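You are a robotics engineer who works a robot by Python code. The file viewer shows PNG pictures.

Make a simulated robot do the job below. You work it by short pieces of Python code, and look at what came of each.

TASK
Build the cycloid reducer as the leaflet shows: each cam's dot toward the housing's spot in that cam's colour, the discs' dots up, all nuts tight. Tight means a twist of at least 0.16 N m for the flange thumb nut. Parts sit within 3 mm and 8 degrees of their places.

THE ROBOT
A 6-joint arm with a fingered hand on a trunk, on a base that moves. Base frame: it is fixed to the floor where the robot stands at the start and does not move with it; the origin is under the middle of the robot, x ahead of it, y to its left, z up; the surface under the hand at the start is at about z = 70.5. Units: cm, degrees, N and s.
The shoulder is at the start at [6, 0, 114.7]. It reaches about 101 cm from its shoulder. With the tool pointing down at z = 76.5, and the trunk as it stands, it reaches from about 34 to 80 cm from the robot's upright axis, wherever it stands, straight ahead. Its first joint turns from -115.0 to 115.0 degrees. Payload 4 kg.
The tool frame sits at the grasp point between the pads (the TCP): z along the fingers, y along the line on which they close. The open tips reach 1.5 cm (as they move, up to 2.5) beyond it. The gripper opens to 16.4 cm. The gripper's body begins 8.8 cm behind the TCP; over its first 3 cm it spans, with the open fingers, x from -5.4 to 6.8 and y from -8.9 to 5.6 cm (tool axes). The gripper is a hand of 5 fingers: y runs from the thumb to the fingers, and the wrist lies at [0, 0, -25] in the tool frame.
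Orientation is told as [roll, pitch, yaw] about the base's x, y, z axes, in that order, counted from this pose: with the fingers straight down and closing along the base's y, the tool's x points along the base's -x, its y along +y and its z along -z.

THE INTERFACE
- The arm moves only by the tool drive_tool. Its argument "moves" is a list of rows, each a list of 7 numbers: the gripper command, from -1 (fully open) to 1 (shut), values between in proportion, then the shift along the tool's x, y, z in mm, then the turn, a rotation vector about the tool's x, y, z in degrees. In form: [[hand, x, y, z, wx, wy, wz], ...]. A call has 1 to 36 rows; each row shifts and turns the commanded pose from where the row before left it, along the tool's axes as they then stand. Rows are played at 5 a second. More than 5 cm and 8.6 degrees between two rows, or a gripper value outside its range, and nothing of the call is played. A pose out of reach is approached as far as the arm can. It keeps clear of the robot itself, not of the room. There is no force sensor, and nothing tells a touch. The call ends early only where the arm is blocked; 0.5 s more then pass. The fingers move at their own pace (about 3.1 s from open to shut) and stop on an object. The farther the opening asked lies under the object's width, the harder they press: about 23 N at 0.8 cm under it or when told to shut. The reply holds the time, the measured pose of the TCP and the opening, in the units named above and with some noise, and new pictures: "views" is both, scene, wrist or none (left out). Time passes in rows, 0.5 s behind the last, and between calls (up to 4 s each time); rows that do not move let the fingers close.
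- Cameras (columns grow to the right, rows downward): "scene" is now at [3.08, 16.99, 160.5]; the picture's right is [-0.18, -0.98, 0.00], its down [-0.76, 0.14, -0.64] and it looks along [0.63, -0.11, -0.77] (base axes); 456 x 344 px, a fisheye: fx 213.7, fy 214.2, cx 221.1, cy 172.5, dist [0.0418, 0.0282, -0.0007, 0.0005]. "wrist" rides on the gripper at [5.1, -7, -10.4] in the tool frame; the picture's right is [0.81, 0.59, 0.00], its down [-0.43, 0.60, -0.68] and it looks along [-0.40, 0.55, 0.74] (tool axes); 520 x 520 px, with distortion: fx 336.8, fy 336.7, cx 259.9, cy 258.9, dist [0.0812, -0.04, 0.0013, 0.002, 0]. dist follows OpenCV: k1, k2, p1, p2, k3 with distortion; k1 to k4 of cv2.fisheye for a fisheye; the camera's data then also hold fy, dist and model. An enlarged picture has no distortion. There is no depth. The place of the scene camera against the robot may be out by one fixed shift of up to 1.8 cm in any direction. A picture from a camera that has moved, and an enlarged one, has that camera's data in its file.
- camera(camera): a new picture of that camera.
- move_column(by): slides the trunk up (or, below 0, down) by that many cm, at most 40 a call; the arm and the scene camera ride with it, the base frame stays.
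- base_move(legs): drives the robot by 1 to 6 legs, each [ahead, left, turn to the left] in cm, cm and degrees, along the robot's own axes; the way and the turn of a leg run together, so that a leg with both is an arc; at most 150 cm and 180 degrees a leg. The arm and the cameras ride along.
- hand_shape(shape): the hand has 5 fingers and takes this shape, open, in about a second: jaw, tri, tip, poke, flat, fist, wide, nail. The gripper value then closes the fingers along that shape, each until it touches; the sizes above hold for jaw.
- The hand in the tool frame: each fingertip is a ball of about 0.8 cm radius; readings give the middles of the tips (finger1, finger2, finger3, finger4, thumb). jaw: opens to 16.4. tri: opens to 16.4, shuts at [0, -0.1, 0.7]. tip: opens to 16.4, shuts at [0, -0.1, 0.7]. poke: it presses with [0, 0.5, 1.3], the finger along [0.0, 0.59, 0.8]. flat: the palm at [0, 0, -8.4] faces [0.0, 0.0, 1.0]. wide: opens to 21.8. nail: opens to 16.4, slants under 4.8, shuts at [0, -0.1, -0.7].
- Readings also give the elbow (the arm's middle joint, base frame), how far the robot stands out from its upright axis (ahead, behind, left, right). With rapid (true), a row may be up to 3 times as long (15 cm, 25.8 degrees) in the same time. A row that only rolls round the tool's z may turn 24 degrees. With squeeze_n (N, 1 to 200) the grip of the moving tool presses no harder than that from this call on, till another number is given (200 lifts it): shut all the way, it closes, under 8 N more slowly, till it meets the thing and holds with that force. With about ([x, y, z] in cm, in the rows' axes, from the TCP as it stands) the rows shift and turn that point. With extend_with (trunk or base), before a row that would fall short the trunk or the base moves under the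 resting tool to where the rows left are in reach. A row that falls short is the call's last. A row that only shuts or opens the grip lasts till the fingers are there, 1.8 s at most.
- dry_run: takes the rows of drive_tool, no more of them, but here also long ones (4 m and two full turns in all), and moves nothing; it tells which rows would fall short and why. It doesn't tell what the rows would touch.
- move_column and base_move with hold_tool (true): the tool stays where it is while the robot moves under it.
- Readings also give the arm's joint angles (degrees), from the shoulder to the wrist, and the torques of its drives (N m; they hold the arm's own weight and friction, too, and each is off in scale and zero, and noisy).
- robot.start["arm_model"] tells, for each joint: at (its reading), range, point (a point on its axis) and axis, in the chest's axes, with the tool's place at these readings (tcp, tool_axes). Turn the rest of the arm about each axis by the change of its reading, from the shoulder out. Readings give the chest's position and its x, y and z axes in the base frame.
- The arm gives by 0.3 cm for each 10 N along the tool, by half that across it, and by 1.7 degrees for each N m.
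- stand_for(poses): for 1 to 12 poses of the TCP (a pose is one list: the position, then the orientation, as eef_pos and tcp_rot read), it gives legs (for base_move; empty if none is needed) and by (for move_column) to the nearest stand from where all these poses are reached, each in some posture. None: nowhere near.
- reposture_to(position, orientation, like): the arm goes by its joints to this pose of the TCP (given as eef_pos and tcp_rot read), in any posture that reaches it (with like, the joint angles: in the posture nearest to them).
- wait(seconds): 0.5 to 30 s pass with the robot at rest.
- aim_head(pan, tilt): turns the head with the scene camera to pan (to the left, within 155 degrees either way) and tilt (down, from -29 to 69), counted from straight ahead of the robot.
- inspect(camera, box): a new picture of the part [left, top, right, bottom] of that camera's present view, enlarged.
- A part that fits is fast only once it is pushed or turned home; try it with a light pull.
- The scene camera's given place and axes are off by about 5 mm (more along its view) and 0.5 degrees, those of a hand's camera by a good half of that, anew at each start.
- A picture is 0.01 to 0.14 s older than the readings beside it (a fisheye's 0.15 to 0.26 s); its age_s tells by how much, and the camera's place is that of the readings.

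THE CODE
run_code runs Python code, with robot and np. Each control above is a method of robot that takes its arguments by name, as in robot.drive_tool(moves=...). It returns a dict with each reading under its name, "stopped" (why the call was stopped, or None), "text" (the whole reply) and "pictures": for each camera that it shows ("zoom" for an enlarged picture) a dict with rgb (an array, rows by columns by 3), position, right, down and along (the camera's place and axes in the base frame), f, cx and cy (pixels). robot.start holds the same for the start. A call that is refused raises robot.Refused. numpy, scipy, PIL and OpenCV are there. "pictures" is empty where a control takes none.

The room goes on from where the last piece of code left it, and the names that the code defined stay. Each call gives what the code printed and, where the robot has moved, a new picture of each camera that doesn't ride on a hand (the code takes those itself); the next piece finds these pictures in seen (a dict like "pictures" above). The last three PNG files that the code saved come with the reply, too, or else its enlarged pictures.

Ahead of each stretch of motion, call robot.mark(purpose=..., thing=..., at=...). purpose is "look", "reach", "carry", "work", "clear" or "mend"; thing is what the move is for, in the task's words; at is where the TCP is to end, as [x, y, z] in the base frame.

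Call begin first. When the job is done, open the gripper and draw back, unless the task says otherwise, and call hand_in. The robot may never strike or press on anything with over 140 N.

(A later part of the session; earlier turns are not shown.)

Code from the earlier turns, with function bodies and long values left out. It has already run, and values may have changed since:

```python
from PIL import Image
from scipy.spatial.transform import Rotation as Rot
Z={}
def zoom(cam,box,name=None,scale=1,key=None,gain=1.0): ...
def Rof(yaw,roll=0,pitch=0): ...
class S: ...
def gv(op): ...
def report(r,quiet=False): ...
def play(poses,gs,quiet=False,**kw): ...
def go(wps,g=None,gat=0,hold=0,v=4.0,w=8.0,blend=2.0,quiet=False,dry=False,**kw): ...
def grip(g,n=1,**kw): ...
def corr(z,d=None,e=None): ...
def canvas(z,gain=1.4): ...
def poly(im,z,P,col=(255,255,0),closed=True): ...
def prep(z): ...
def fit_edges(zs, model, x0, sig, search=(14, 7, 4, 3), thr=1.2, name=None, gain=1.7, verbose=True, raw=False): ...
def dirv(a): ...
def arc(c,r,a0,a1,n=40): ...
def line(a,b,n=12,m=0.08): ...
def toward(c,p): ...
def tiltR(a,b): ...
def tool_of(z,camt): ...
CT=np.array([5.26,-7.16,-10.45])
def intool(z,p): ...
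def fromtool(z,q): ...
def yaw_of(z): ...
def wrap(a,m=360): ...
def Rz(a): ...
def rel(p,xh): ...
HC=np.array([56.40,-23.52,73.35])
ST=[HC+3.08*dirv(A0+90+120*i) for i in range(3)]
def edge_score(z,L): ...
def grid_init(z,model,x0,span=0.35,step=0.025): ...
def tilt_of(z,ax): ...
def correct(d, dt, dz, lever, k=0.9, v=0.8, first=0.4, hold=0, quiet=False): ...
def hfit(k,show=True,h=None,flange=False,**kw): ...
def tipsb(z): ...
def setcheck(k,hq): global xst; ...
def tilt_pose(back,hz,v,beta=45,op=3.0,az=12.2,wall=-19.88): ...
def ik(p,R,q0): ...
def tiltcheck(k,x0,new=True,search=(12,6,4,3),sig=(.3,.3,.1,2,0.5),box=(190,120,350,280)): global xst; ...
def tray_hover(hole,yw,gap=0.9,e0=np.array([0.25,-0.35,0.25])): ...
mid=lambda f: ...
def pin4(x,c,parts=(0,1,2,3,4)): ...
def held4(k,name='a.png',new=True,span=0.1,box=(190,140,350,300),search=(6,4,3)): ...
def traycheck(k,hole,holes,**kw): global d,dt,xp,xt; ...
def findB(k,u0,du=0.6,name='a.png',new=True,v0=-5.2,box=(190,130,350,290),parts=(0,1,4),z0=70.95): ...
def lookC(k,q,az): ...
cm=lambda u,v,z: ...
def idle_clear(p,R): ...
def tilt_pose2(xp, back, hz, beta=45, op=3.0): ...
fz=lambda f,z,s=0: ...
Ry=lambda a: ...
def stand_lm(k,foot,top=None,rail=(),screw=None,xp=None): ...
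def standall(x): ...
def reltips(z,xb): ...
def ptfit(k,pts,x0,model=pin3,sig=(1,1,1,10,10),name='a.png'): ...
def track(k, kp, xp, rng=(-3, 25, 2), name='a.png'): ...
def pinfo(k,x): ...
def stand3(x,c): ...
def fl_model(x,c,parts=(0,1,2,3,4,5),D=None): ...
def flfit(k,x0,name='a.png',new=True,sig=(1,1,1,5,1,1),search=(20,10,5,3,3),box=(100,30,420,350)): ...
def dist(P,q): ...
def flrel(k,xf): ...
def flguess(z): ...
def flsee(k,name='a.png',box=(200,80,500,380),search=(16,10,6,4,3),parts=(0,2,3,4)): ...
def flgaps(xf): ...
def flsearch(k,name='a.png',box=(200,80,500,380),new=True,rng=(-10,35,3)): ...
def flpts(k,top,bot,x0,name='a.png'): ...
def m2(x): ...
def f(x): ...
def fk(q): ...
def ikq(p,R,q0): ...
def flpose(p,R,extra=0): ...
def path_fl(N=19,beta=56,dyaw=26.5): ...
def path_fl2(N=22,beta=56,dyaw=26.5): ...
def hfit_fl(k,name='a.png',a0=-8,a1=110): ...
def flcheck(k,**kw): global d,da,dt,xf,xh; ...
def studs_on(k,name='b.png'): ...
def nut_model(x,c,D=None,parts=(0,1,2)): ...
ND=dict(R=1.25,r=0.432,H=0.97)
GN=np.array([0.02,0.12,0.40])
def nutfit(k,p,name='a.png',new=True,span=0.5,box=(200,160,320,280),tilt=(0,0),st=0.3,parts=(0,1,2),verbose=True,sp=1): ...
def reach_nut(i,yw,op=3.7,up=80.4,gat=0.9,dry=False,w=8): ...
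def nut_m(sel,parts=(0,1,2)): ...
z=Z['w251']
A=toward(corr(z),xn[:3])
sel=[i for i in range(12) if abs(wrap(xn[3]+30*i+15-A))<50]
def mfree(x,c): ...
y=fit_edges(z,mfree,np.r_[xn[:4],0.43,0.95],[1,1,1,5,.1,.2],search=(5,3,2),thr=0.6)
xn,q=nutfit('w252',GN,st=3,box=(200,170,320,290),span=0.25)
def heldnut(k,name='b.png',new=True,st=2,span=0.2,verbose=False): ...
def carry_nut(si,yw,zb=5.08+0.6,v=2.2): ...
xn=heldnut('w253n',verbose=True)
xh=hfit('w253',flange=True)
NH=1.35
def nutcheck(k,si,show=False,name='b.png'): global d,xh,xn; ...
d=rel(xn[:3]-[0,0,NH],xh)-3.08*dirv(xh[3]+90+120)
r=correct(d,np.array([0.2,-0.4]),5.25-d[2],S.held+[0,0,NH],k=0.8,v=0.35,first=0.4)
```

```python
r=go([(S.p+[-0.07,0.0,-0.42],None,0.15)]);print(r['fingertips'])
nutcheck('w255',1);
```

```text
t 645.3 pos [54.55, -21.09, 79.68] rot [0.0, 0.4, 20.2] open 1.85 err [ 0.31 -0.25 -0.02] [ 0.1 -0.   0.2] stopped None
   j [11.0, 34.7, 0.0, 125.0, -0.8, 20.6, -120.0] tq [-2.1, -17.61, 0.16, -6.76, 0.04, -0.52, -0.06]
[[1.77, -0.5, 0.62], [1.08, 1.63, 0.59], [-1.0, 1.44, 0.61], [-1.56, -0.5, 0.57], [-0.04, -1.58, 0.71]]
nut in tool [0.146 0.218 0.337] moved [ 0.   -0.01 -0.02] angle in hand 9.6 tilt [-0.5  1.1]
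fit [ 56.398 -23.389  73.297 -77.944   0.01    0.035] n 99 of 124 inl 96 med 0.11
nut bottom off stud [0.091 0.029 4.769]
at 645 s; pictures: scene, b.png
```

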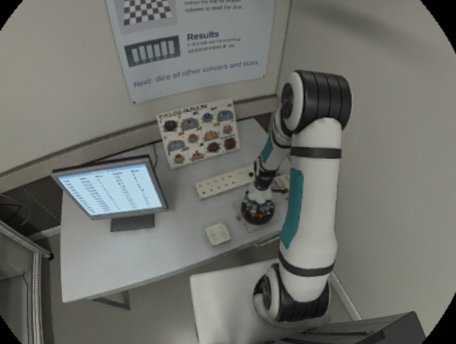

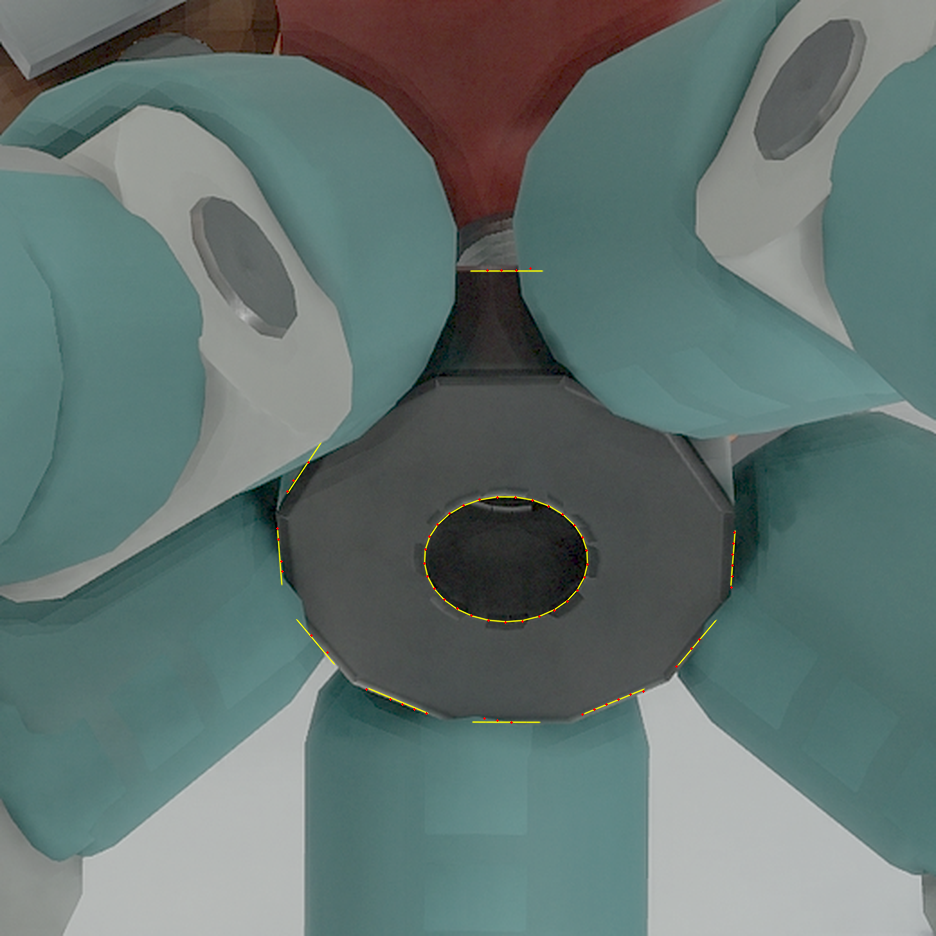

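```python
r=go([(S.p+[-0.08,-0.03,-0.3],None,0.15)]);print(r['fingertips'])
nutcheck('w256',1);
```

```text
t 646.2 pos [54.53, -21.17, 79.36] rot [-0.1, 0.3, 20.3] open 1.85 err [ 0.37 -0.3  -0.04] [ 0.  -0.2  0.3] stopped None
   j [11.0, 35.1, 0.0, 124.9, -0.9, 20.3, -119.9] tq [-1.38, -17.5, 0.18, -6.62, 0.09, -0.63, -0.1]
[[1.77, -0.5, 0.62], [1.08, 1.63, 0.59], [-1.0, 1.44, 0.61], [-1.47, -0.44, 0.68], [-0.04, -1.58, 0.71]]
nut in tool [0.159 0.213 0.333] moved [ 0.01 -0.   -0.  ] angle in hand 9.7 tilt [-0.6  1.7]
fit [ 56.32  -23.335  73.32  -77.859   0.083   0.103] n 90 of 108 inl 88 med 0.09
nut bottom off stud [0.084 0.048 4.552]
at 646 s; pictures: scene, b.png
```

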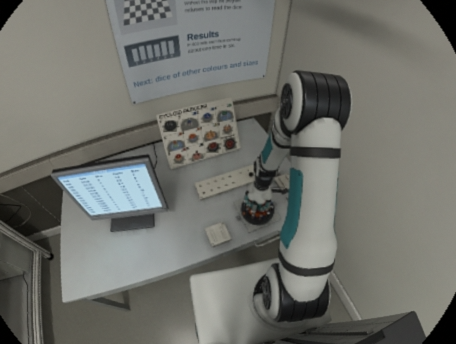

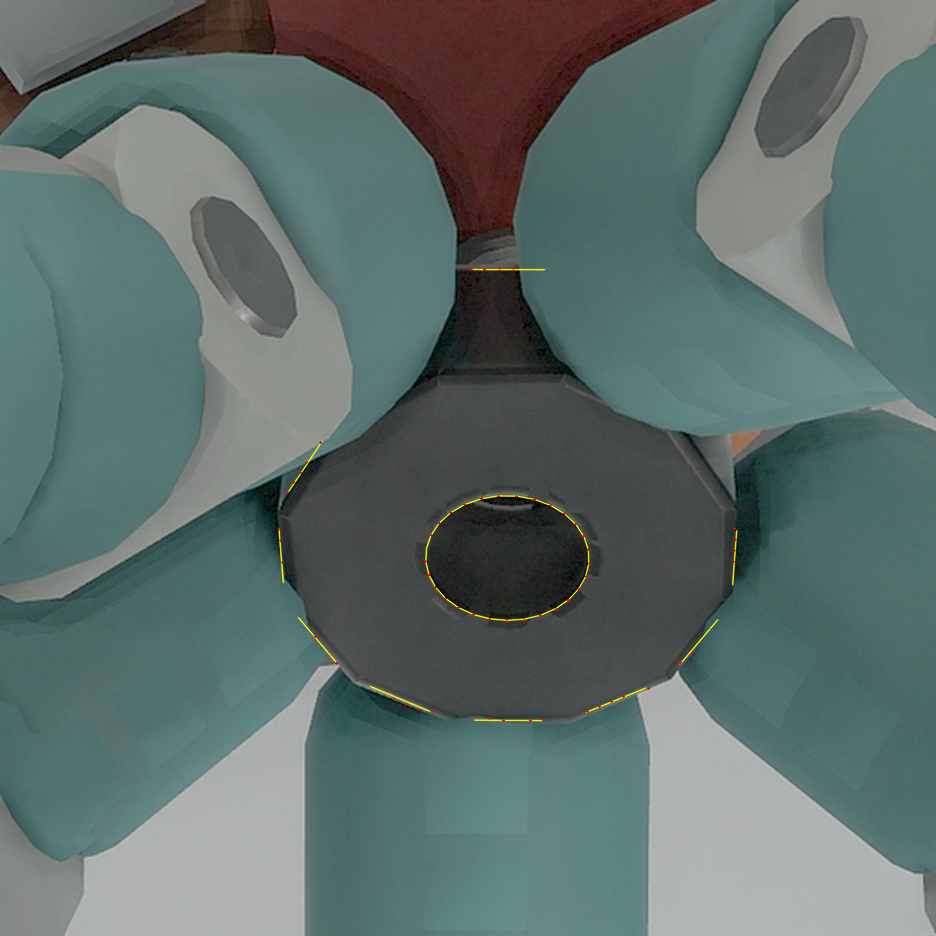

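```python
r=go([(S.p+[-0.12,-0.03,-0.32],None,0.15)]);print(r['fingertips'])
nutcheck('w257',1);
```

```text
t 646.8 pos [54.47, -21.18, 79.16] rot [-0.2, 0.2, 20.2] open 1.91 err [ 0.43 -0.28  0.08] [-0.1 -0.3  0.2] stopped None
   j [11.2, 35.5, 0.0, 124.9, -0.8, 19.7, -120.2] tq [-0.33, -17.69, 0.28, -5.57, 0.01, -0.41, -0.12]
[[1.77, -0.5, 0.62], [1.2, 1.72, 0.59], [-1.0, 1.44, 0.61], [-1.53, -0.51, 0.69], [-0.04, -1.58, 0.71]]
nut in tool [0.157 0.244 0.39 ] moved [-0.    0.03  0.06] angle in hand 8.7 tilt [-0.  -0.8]
fit [ 56.196 -23.39   73.366 -77.961   0.116   0.03 ] n 84 of 98 inl 83 med 0.13
nut bottom off stud [-0.009  0.008  4.178]
at 647 s; pictures: scene, b.png
```

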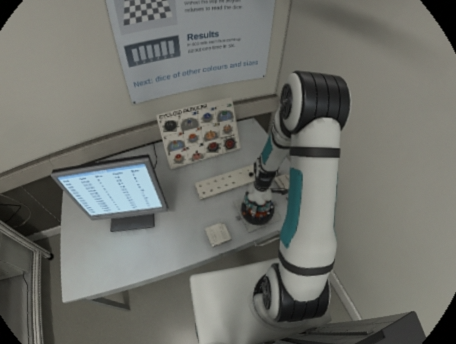

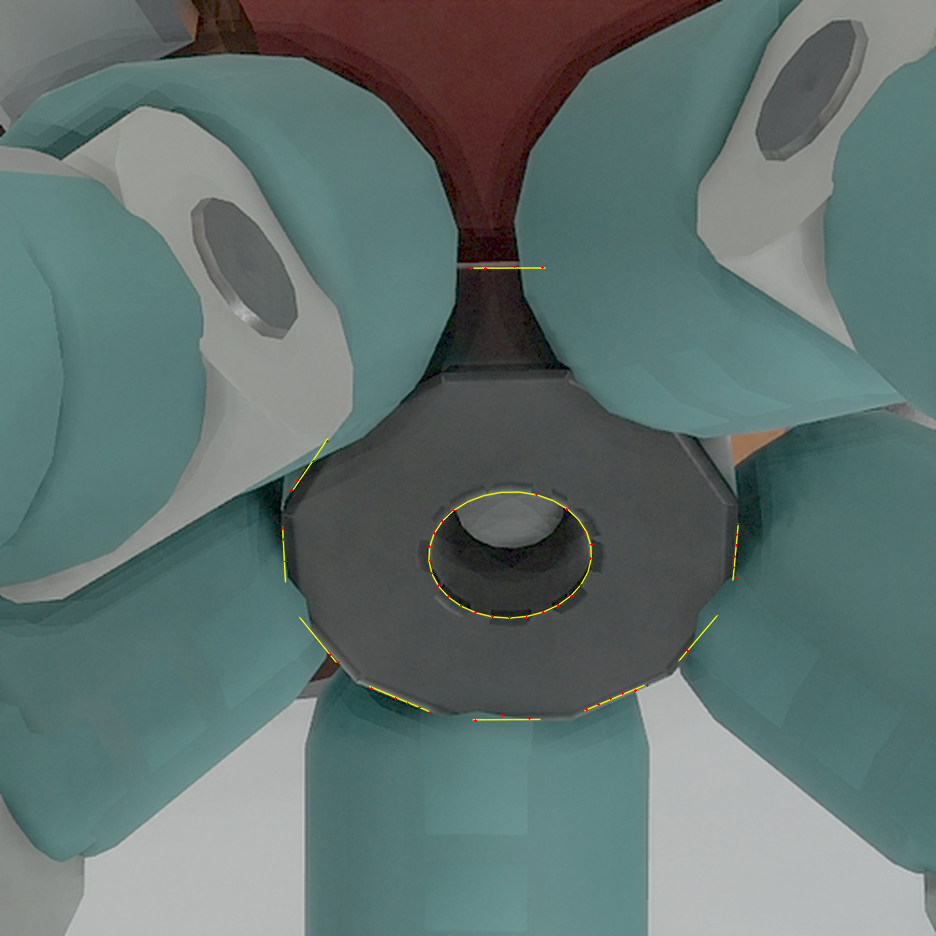

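```python
r=go([(S.p+[-0.05,0.0,-0.22],None,0.15)]);print(r['fingertips'])
nutcheck('w258',1);
```

```text
t 647.3 pos [54.45, -21.18, 79.14] rot [-0.2, 0.1, 20.2] open 1.92 err [ 0.46 -0.28  0.28] [-0.  -0.4  0.2] stopped None
   j [11.2, 35.5, 0.0, 125.0, -0.7, 19.4, -120.3] tq [-0.42, -15.72, 0.19, -3.86, -0.05, 0.4, -0.1]
[[1.77, -0.5, 0.62], [1.17, 1.57, 0.59], [-1.0, 1.44, 0.61], [-1.53, -0.51, 0.69], [0.0, -1.6, 0.55]]
nut in tool [0.164 0.211 0.266] moved [ 0.01 -0.03 -0.12] angle in hand 13.0 tilt [-0.3 -0.3]
fit [ 56.321 -23.342  73.343 -77.973   0.042   0.018] n 86 of 100 inl 84 med 0.1
nut bottom off stud [-0.013 -0.024  4.218]
at 647 s; pictures: scene, b.png
```

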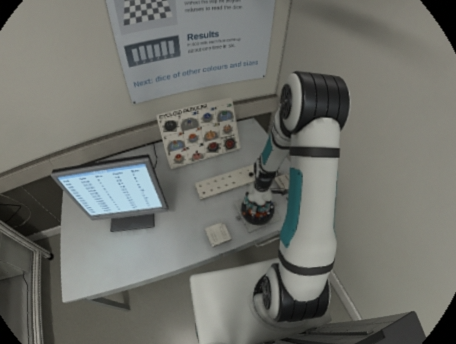

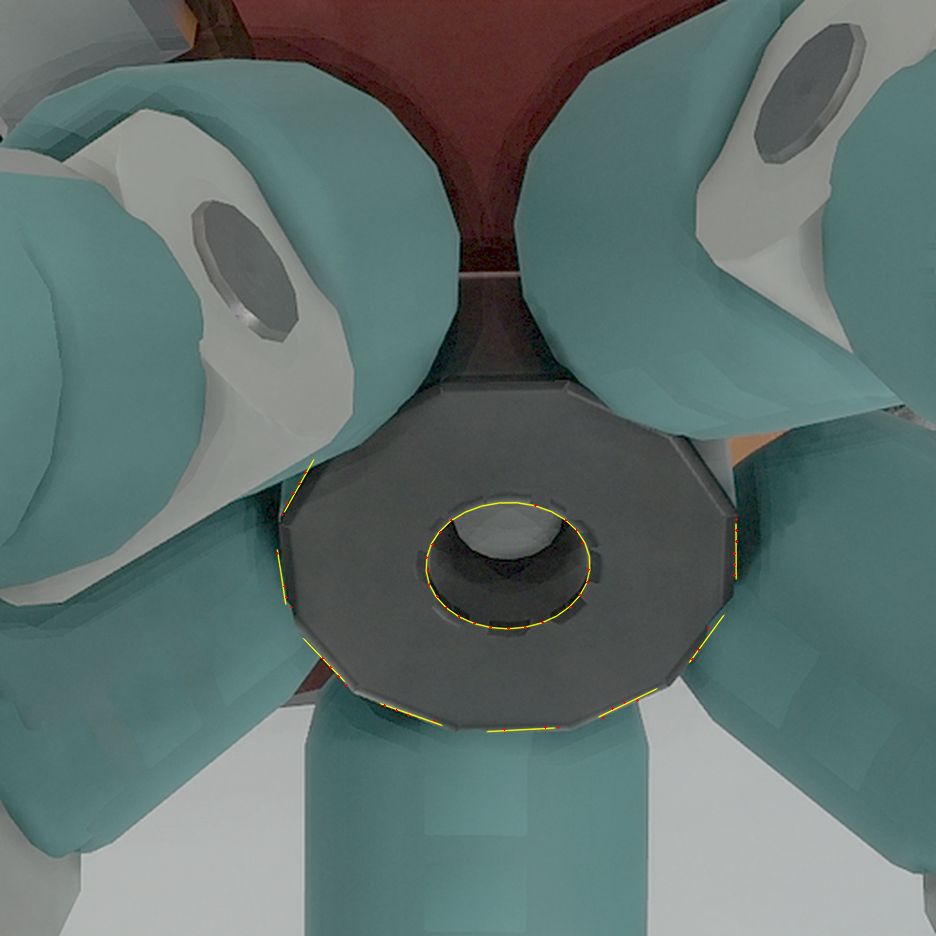

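```python
def roll(angs,gs,about=None,dz=None,quiet=False,**kw):
    # pure rolls about the tool's z (positive = clockwise from above) through the point about
    ab=np.zeros(3) if about is None else np.array(about,float);rows=[]
    for i,(a,g) in enumerate(zip(angs,gs)):
        z_=0 if dz is None else dz[i];rows.append([float(g),0,0,float(z_*10),0,0,float(a)])
    if about is not None:kw['about']=[float(v) for v in ab]
    r=robot.drive_tool(moves=rows,**kw)
    for row in rows:
        piv=S.p+S.R@(ab+[0,0,row[3]/10]);S.R=S.R@Rz(row[6]);S.p=piv-S.R@ab
    S.g=gs[-1]
    if r['stopped']:print('STOPPED',r['text'])
    report(r,quiet);return r
robot.mark(purpose='work',thing='flange thumb nut',at=[round(float(v),1) for v in S.p])
r=roll([8,16,20,20,20,20,20,16],[1]*8,about=[0.13,0.09,0]);print(r['fingertips'])
nutcheck('w259',1,show=True);
```

```text
t 649.3 pos [54.03, -21.1, 79.13] rot [0.3, -0.3, -119.6] open 1.92 err [ 0.33 -0.17  0.27] [-0.2 -0.5  0.4] stopped None
   j [11.2, 35.3, 0.0, 125.8, -0.9, 18.8, 19.7] tq [-0.86, -15.26, 0.26, -4.95, 0.06, -0.37, -0.05]
[[1.77, -0.5, 0.62], [1.17, 1.57, 0.59], [-1.0, 1.44, 0.61], [-1.53, -0.51, 0.69], [0.0, -1.6, 0.55]]
nut in tool [0.192 0.164 0.223] moved [ 0.03 -0.05 -0.04] angle in hand 14.9 tilt [-0.3 -0.1]
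fit [ 56.422 -23.576  73.356 -78.163  -0.008  -0.005] n 144 of 166 inl 144 med 0.12
nut bottom off stud [-0.035  0.081  4.231]
at 649 s; pictures: scene, b.png, a.png
```

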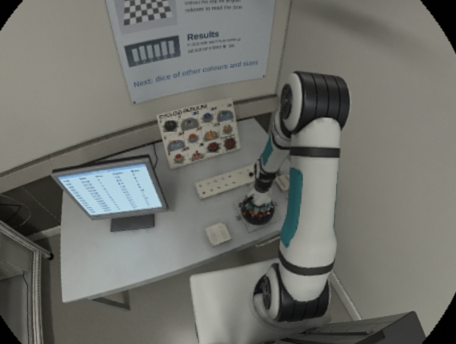

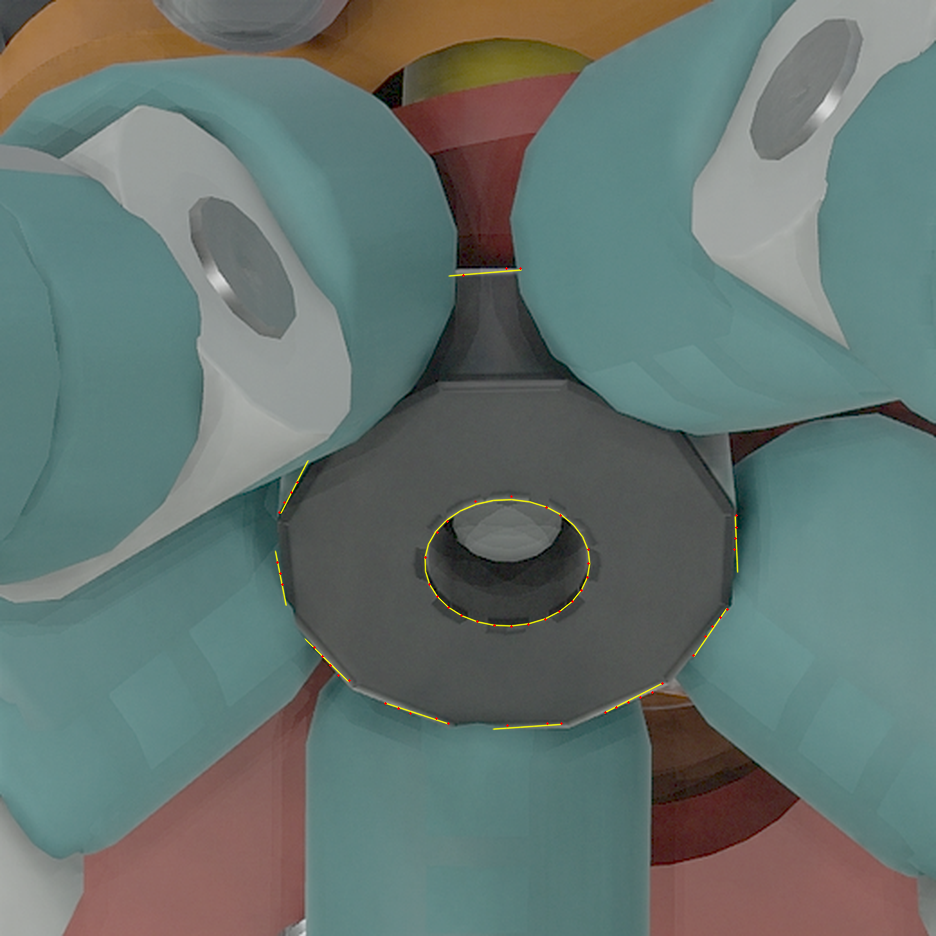

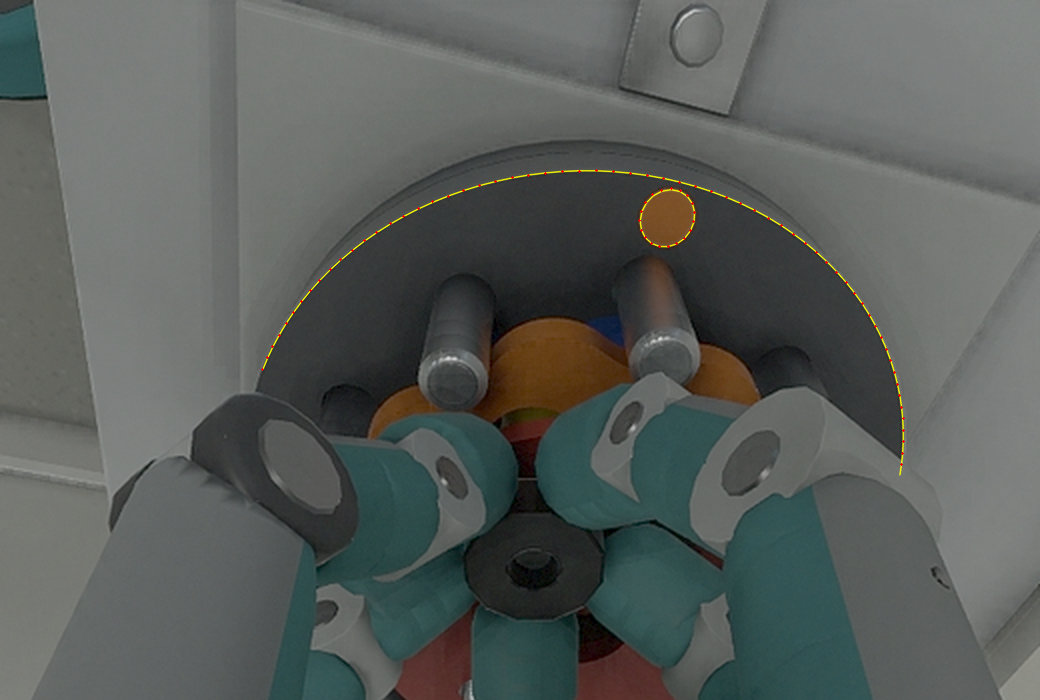

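```python
def bore(k,x,h0,name='b.png'):
    # depth of the stud's tip under the nut's top, from the picture k and the nut's pose x
    z=Z[k];c=corr(z);A=toward(c,x[:3]);best=(-1,None)
    def m(y,c):
        w=60 if y[0]>0.15 else 100
        return [arc(x[:3]-[0,0,y[0]],0.295,A+180-60,A+180+60,24)]
    for h in np.arange(h0-0.12,h0+0.121,0.005):
        s=edge_score(z,m([h],c))
        if s>best[0]:best=(s,h)
    y=fit_edges(z,m,[best[1]],[1],search=(3,2),thr=0.4,verbose=False)
    if name:
        im=canvas(c,2.2)
        for P in m(y,c)+[arc(x[:3]-[0,0,0.02],ND['r'],0,360,30)]:poly(im,c,P,(255,255,0),False)
        Image.fromarray(im).save(name)
    return float(y[0])
print('depth now',bore('w259n',xn,0.4,None))
r=roll([10,20,22,22,22,22,18,9],[1]*8,about=[0.13,0.09,0]);print(r['fingertips'])
nutcheck('w260',1);hd=bore('w260n',xn,0.35);print('depth',hd)
```

```text
depth now 0.38939420325180707
t 651.3 pos [54.35, -20.88, 79.05] rot [-0.3, 0.1, 95.4] open 1.83 err [ 0.43 -0.16  0.19] [ 0.1 -0.7  0.4] stopped None
   j [11.0, 35.5, 0.0, 125.4, 0.1, 18.8, 164.0] tq [-0.52, -14.78, 0.16, -4.23, -0.19, 0.14, -0.09]
[[1.77, -0.5, 0.62], [1.17, 1.57, 0.59], [-1.0, 1.44, 0.61], [-1.56, -0.48, 0.67], [-0.01, -1.6, 0.73]]
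nut in tool [0.15  0.187 0.316] moved [-0.04  0.02  0.09] angle in hand 10.0 tilt [-1.1 -2.2]
fit [ 56.416 -23.46   73.314 -76.814   0.615   0.062] n 94 of 152 inl 78 med 0.15
nut bottom off stud [0.05  0.136 4.053]
depth 0.3229319579581037
at 651 s; pictures: scene, b.png
```

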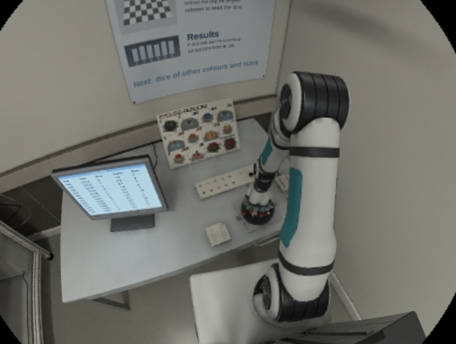

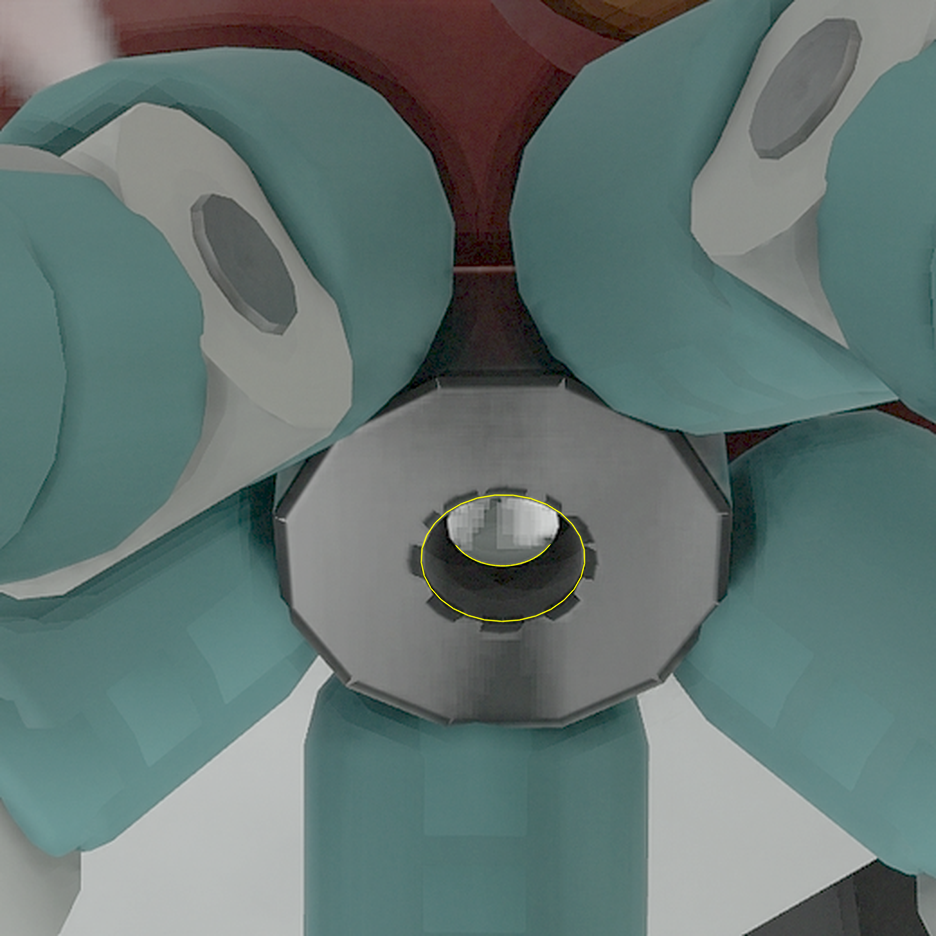

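```python
AX=S.p+S.R@np.array([0.13,0.09,0]);print(AX)
r=play([(S.p+[0,0,0.12],S.R.copy()),(AX+[0,0,0.2],S.R.copy())],[gv(3.4)]*2,squeeze_n=200,quiet=False);print(r['fingertips'])
xn,q1=nutfit('w261',GN,st=0.01,span=0.3,name='a.png');R1=S.R.copy()
BACK=[-10,-20]+[-24]*11+[-22,-14]
print(sum(BACK))
if np.hypot(*(q1[:2]-GN[:2]))<0.25:
    r=roll(BACK,[gv(3.4)]*len(BACK))
    xn,q2=nutfit('w262',GN,st=0.01,span=0.3,name='b.png');print('depth',bore('w262',xn,0.32,None))
    print('world offsets',(R1@(q1-GN)).round(2),(S.R@(q2-GN)).round(2))
```

```text
[ 53.839 -20.86   78.859]
t 652.1 pos [54.25, -21.06, 79.12] rot [-0.2, 0.1, 95.4] open 2.1 err [ 0.41 -0.2   0.06] [ 0.1 -0.6  0.4] stopped None
   j [11.3, 35.3, 0.0, 125.5, 0.0, 18.9, 163.8] tq [0.13, -16.31, 0.19, -4.57, -0.22, 0.23, -0.07]
[[1.84, -0.56, 0.57], [1.21, 1.74, 0.67], [-1.22, 1.69, 0.67], [-1.78, -0.64, 0.68], [-0.01, -1.94, 0.71]]
fit [ 54.15  -21.209  78.815  14.493   0.      0.   ] n 68 of 102 inl 53 med 0.35
nut in tool [0.004 0.059 0.342] angle in hand 9.3
-330
t 656.5 pos [54.17, -21.34, 78.88] rot [0.0, 0.3, 65.1] open 3.48 err [ 0.33 -0.48 -0.18] [-0.1 -0.3  0.1] stopped None
   j [11.4, 35.6, 0.0, 125.4, -0.7, 19.1, -165.3] tq [-1.03, -17.16, 0.21, -5.28, 0.05, -0.11, -0.11]
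fit [ 54.253 -21.158  78.841  14.986   0.      0.   ] n 90 of 102 inl 58 med 0.7
nut in tool [-0.156 -0.007  0.178] angle in hand 10.1
depth 0.34091823968141766
world offsets [0.06 0.02 0.06] [0.19 0.11 0.22]
at 657 s; pictures: scene, a.png, b.png
```

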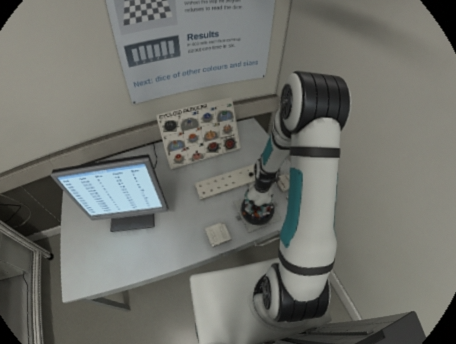

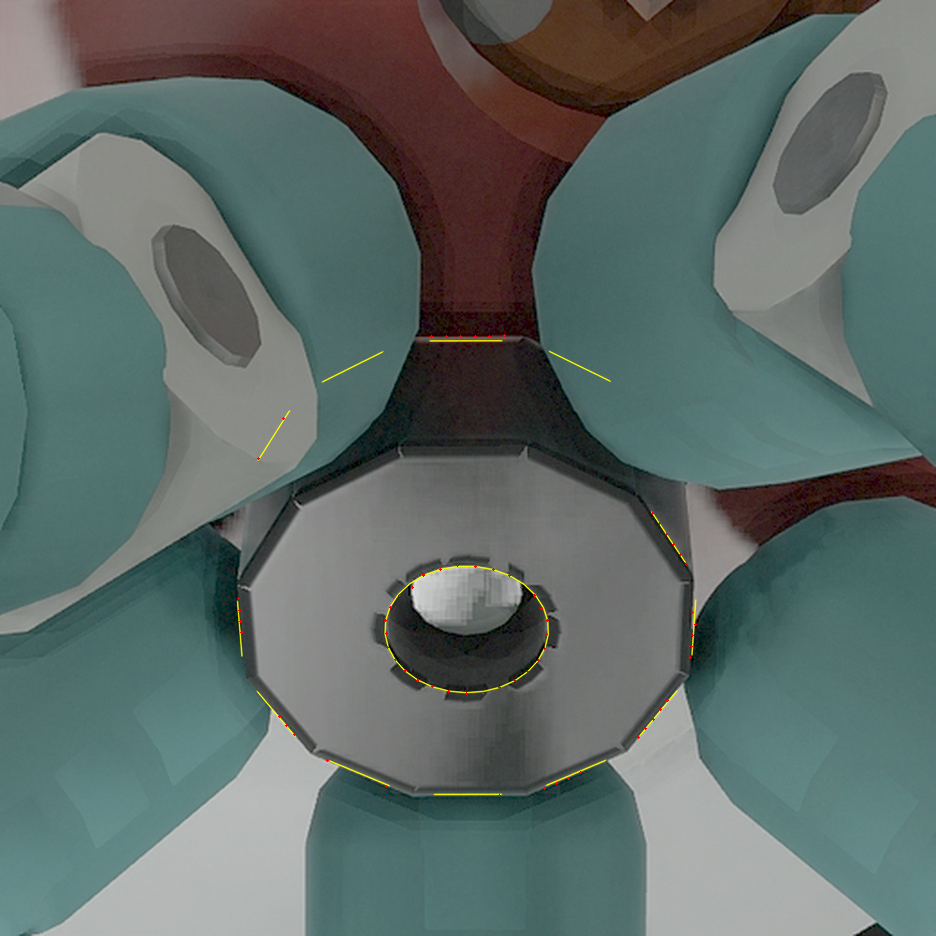

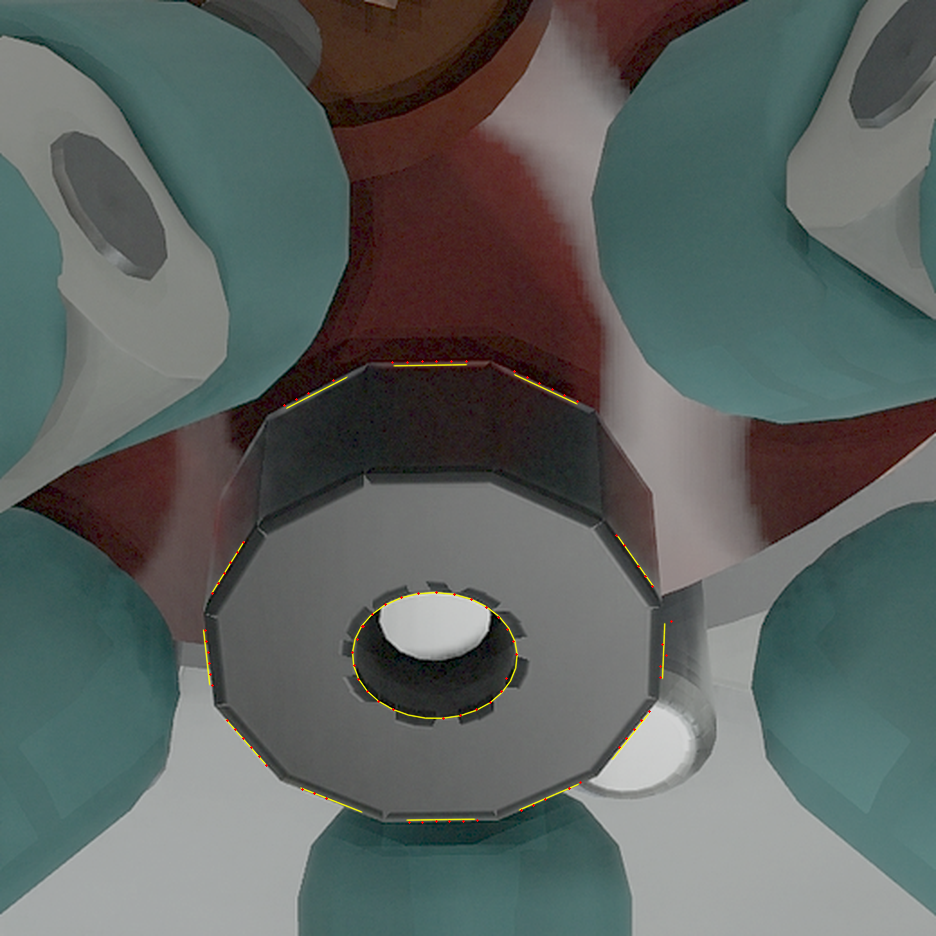

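```python
FWD=[10,20]+[24]*11+[22,14]
def regrip(mv=(0,0,0),sq=8):
    p=S.p+np.array(mv,float)
    if np.linalg.norm(mv)>0:r=play([(p,S.R.copy()),(p,S.R.copy())],[S.g,1.0],squeeze_n=sq,quiet=True)
    else:r=grip(1.0,n=1,squeeze_n=sq,quiet=True)
    if r['opening']>2.15:r=grip(1.0,n=1,quiet=True)
    print('grip: open',r['opening'],'tip z',np.mean(r['fingertips'],0).round(2),'tq',r['joint torques']);return r
r=regrip((0.11,0.12,0.15))
S.held=np.array([0.0,0.1,0.38]);xn=heldnut('w263',name=None)
if r['opening']<2.15:
    r=roll(FWD,[1]*len(FWD));xn=heldnut('w264',name=None);hd=bore('w264',xn,0.22);print('depth',hd)
```

```text
grip: open 1.82 tip z [ 0.   -0.01  0.65] tq [-1.24, -16.47, 0.35, -4.88, 0.1, -0.02, -0.1]
nut in tool [-0.007  0.025  0.414] moved [-0.01 -0.08  0.03] angle in hand 11.0 tilt [-1.5 -2.4]
t 661.5 pos [54.27, -21.13, 79.02] rot [0.2, -0.1, 94.9] open 1.84 err [ 0.32 -0.39 -0.19] [ 0.3 -0.2 -0.1] stopped None
   j [11.3, 35.5, 0.0, 125.2, 0.2, 19.4, 164.0] tq [-0.32, -17.47, 0.14, -5.01, -0.19, -0.02, -0.14]
nut in tool [-0.114  0.121  0.574] moved [-0.11  0.1   0.16] angle in hand -0.4 tilt [-1.6  1.2]
depth 0.1936692780579506
at 662 s; pictures: scene, b.png
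```

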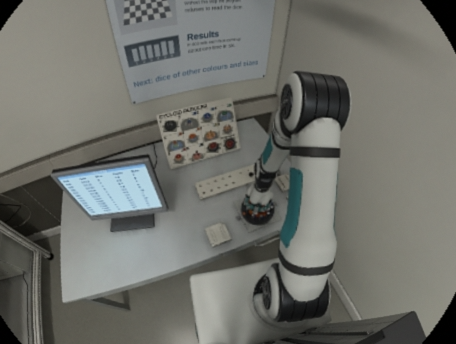

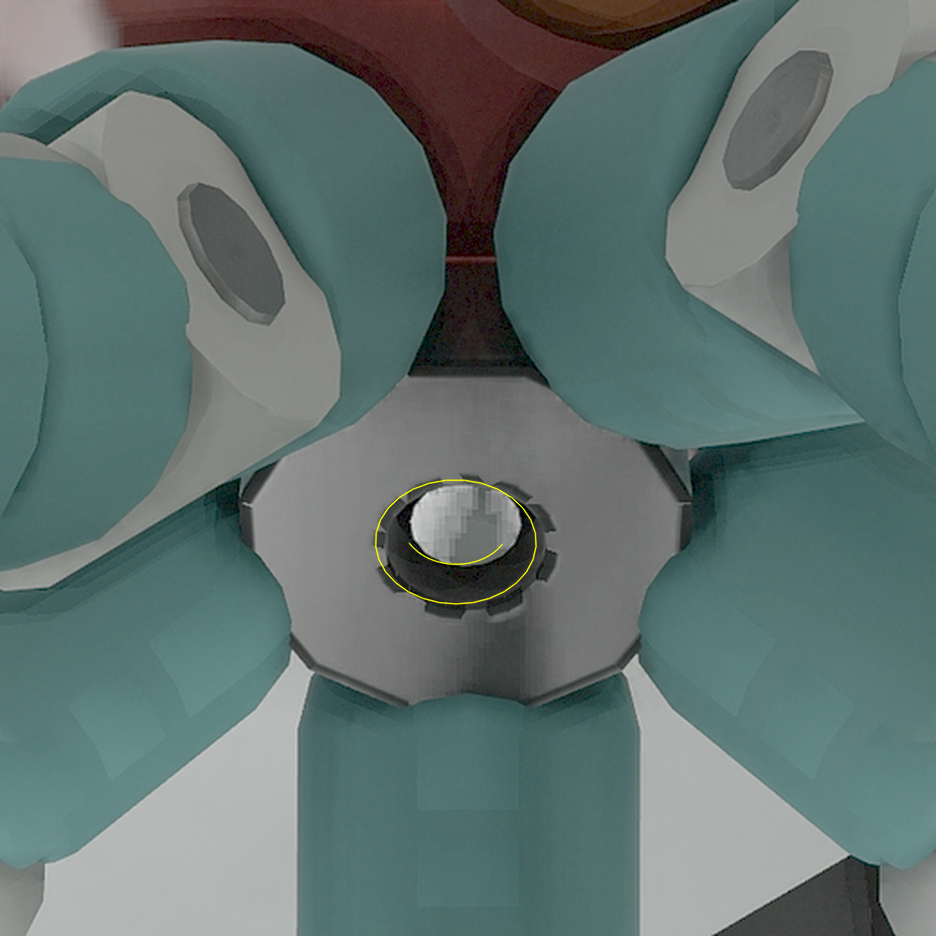

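```python
def open_back(k,hd0,op=3.4,back=None,name='a.png'):
    global xn,q,hd
    r=grip(gv(op),n=1,squeeze_n=200,quiet=True)
    if r['opening']<op-0.5:r=grip(gv(op),n=1,quiet=True)
    o1=r['opening'];B=BACK if back is None else back
    r=roll(B,[gv(op)]*len(B),quiet=True)
    xn,q=nutfit(k,GN,st=0.01,span=0.35,name=None,verbose=False);hd=bore(k,xn,hd0,name);print('opened',o1,'depth',round(hd,3),'nut angle',round(xn[3]%30,1),'j7',r['joint angles'][6],'tq7',r['joint torques'][6]);return r
def stroke(k,zt,fwd=None,sq=8,kk=0.7):
    # zt: where the nut's top is to be in the hand at the start
    global xn
    mv=S.R@(q-[0.02,0.1,zt]);mv[:2]*=kk
    if np.linalg.norm(mv)<0.07:mv*=0
    r=regrip(mv,sq)
    if r['opening']>2.15:print('odd grip');return None
    F=FWD if fwd is None else fwd
    r=roll(F,[1]*len(F));print('tips',np.mean(r['fingertips'],0).round(2))
    zoom('wrist',(200,170,320,290),'b.png',1.8,key=k,gain=2.2);return r
open_back('w265',0.2)
r=stroke('w266',0.3)
```

```text
nut in tool [0.094 0.02  0.429] angle in hand -2.0
opened 3.39 depth 0.22 nut angle 3.3 j7 -165.0 tq7 -0.04
grip: open 1.87 tip z [-0.03  0.04  0.68] tq [-1.12, -18.06, 0.14, -6.74, 0.02, -0.4, -0.15]
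t 671.7 pos [54.39, -21.21, 79.09] rot [0.4, 0.3, 95.0] open 1.81 err [ 0.41 -0.4   0.01] [-0.1 -0.  -0. ] stopped None
   j [11.1, 35.8, 0.0, 125.1, -0.9, 19.4, 165.3] tq [-0.54, -18.93, 0.12, -6.9, -0.07, -0.21, -0.11]
tips [-0.03  0.    0.68]
at 672 s; pictures: scene, a.png, b.png
```

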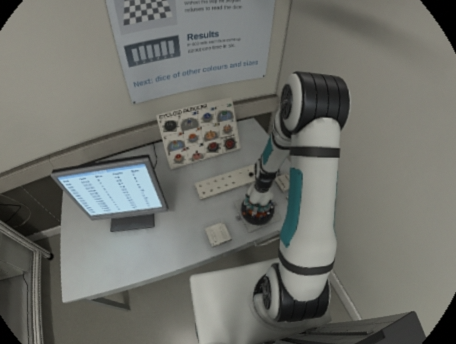

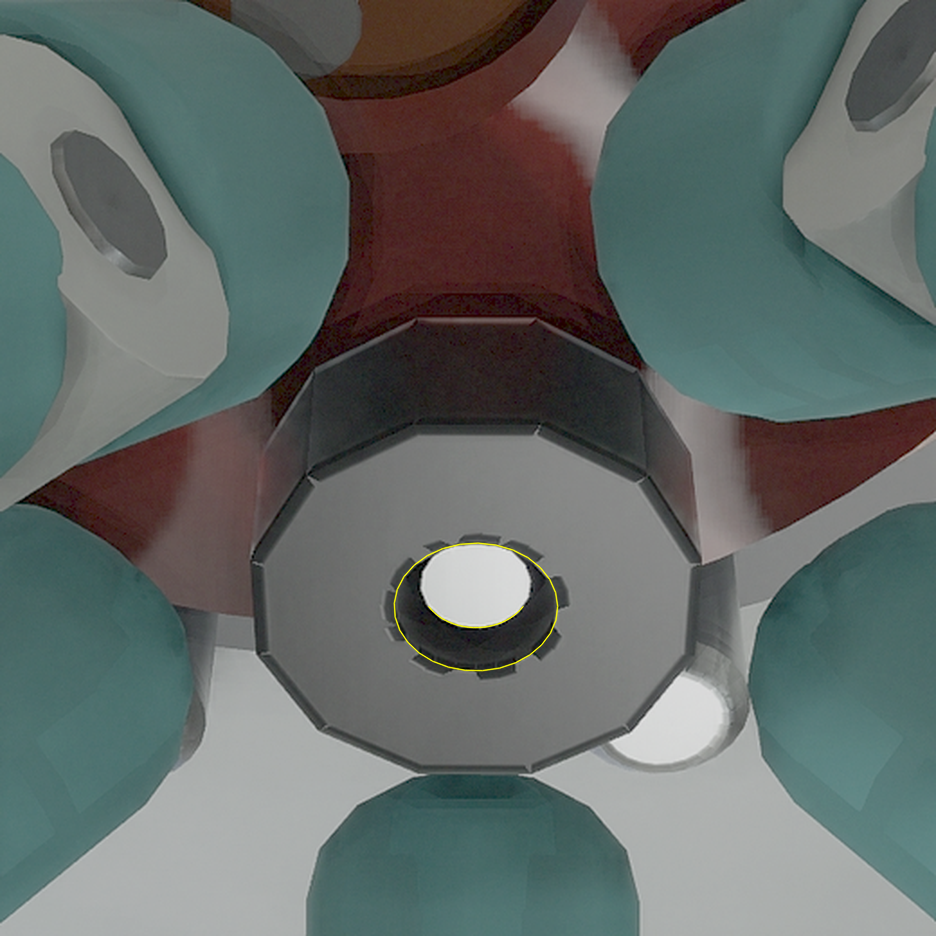

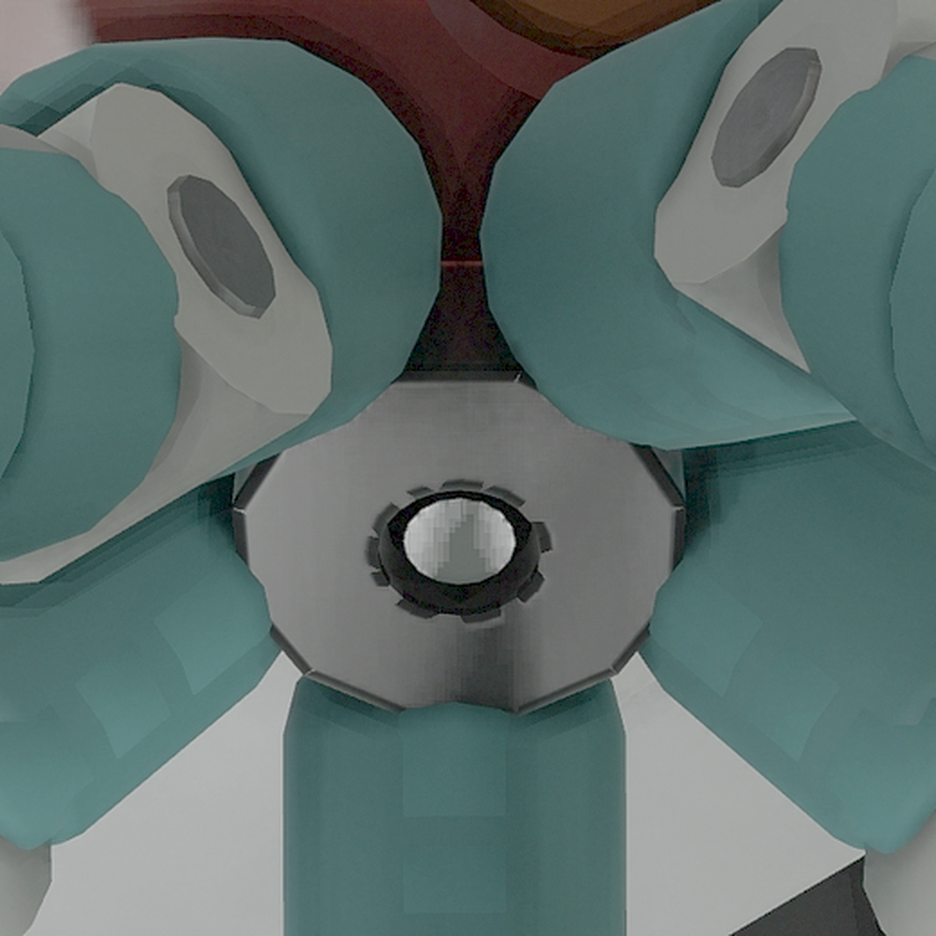

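```python
def nut_on(k,si,hd0,name='a.png',show=False):
    # nut on stud si: returns the depth of the stud's tip under the nut's top; sets q (nut top in the tool)
    global xh,q,hd,ptop
    xh=hfit(k,flange=True,show=show);z=prep(zoom('wrist',(200,170,320,290),None,1.8,key=k+'n'));z['teal']=np.zeros_like(z['teal']);c=corr(z)
    s=xh[:3]+tiltR(*xh[4:])@(3.08*dirv(xh[3]+90+120*si)+[0,0,5.075]);A=toward(c,s);rt=np.array(c['right']);dn=np.r_[c['down'][:2],0]/np.linalg.norm(c['down'][:2])
    def m(y,c):
        p=s+y[0]*rt+y[1]*dn
        return [arc(p,0.295,A+70,A+290,36),arc(p+[0,0,y[2]-0.02],ND['r'],A-100 if hd0<0 else A-180,A+100 if hd0<0 else A+180,40)]
    best=(-1,None)
    for a in np.arange(-0.15,0.151,0.02):
        for b in np.arange(-0.2,0.201,0.02):
            sc=edge_score(z,m([a,b,hd0],c)[:1])
            if sc>best[0]:best=(sc,[a,b,hd0])
    y=best[1];best=(-1,None)
    for h in np.arange(hd0-0.1,hd0+0.101,0.01):
        sc=edge_score(z,m([y[0],y[1],h],c)[1:])
        if sc>best[0]:best=(sc,[y[0],y[1],h])
    y=fit_edges(z,m,best[1],[1,1,1],search=(3,2),thr=0.4,name=name,gain=2.2,verbose=False)
    hd=float(y[2]);ptop=s+y[0]*rt+y[1]*dn+[0,0,hd];q=intool(z,ptop);print('stud seen off',y[:2].round(2),'depth',round(hd,3),'nut top in tool',q.round(2));return hd
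def open_back(k,si,hd0,op=3.4,back=None,name='a.png'):
    r=grip(gv(op),n=1,squeeze_n=200,quiet=True)
    if r['opening']<op-0.5:r=grip(gv(op),n=1,quiet=True)
    B=BACK if back is None else back
    r=roll(B,[gv(op)]*len(B),quiet=True);print('j7',r['joint angles'][6],'tq',r['joint torques'])
    nut_on(k,si,hd0,name);return r
open_back('w267',1,0.1)
if np.hypot(q[0],q[1]-0.1)<0.3 and 0.1<q[2]<0.9:r=stroke('w268',0.33)
```

```text
j7 -164.9 tq [-1.97, -17.81, 0.2, -5.16, -0.05, 0.08, -0.13]
fit [ 56.188 -23.42   73.353 -77.882   0.079   0.031] n 102 of 146 inl 95 med 0.15
stud seen off [0.   0.01] depth 0.114 nut top in tool [0.01 0.16 0.48]
grip: open 1.98 tip z [-0.02  0.04  0.65] tq [-2.51, -18.76, 0.27, -5.02, 0.05, 0.14, -0.07]
t 682.2 pos [54.17, -21.21, 78.79] rot [0.1, 0.1, 95.0] open 1.92 err [ 0.23 -0.42 -0.14] [ 0.1 -0.3  0. ] stopped None
   j [11.2, 35.9, 0.0, 125.1, -0.2, 18.9, 164.4] tq [-1.67, -19.41, 0.19, -5.47, 0.02, -0.04, -0.07]
tips [-0.04  0.05  0.65]
at 682 s; pictures: scene, a.png, b.png
```

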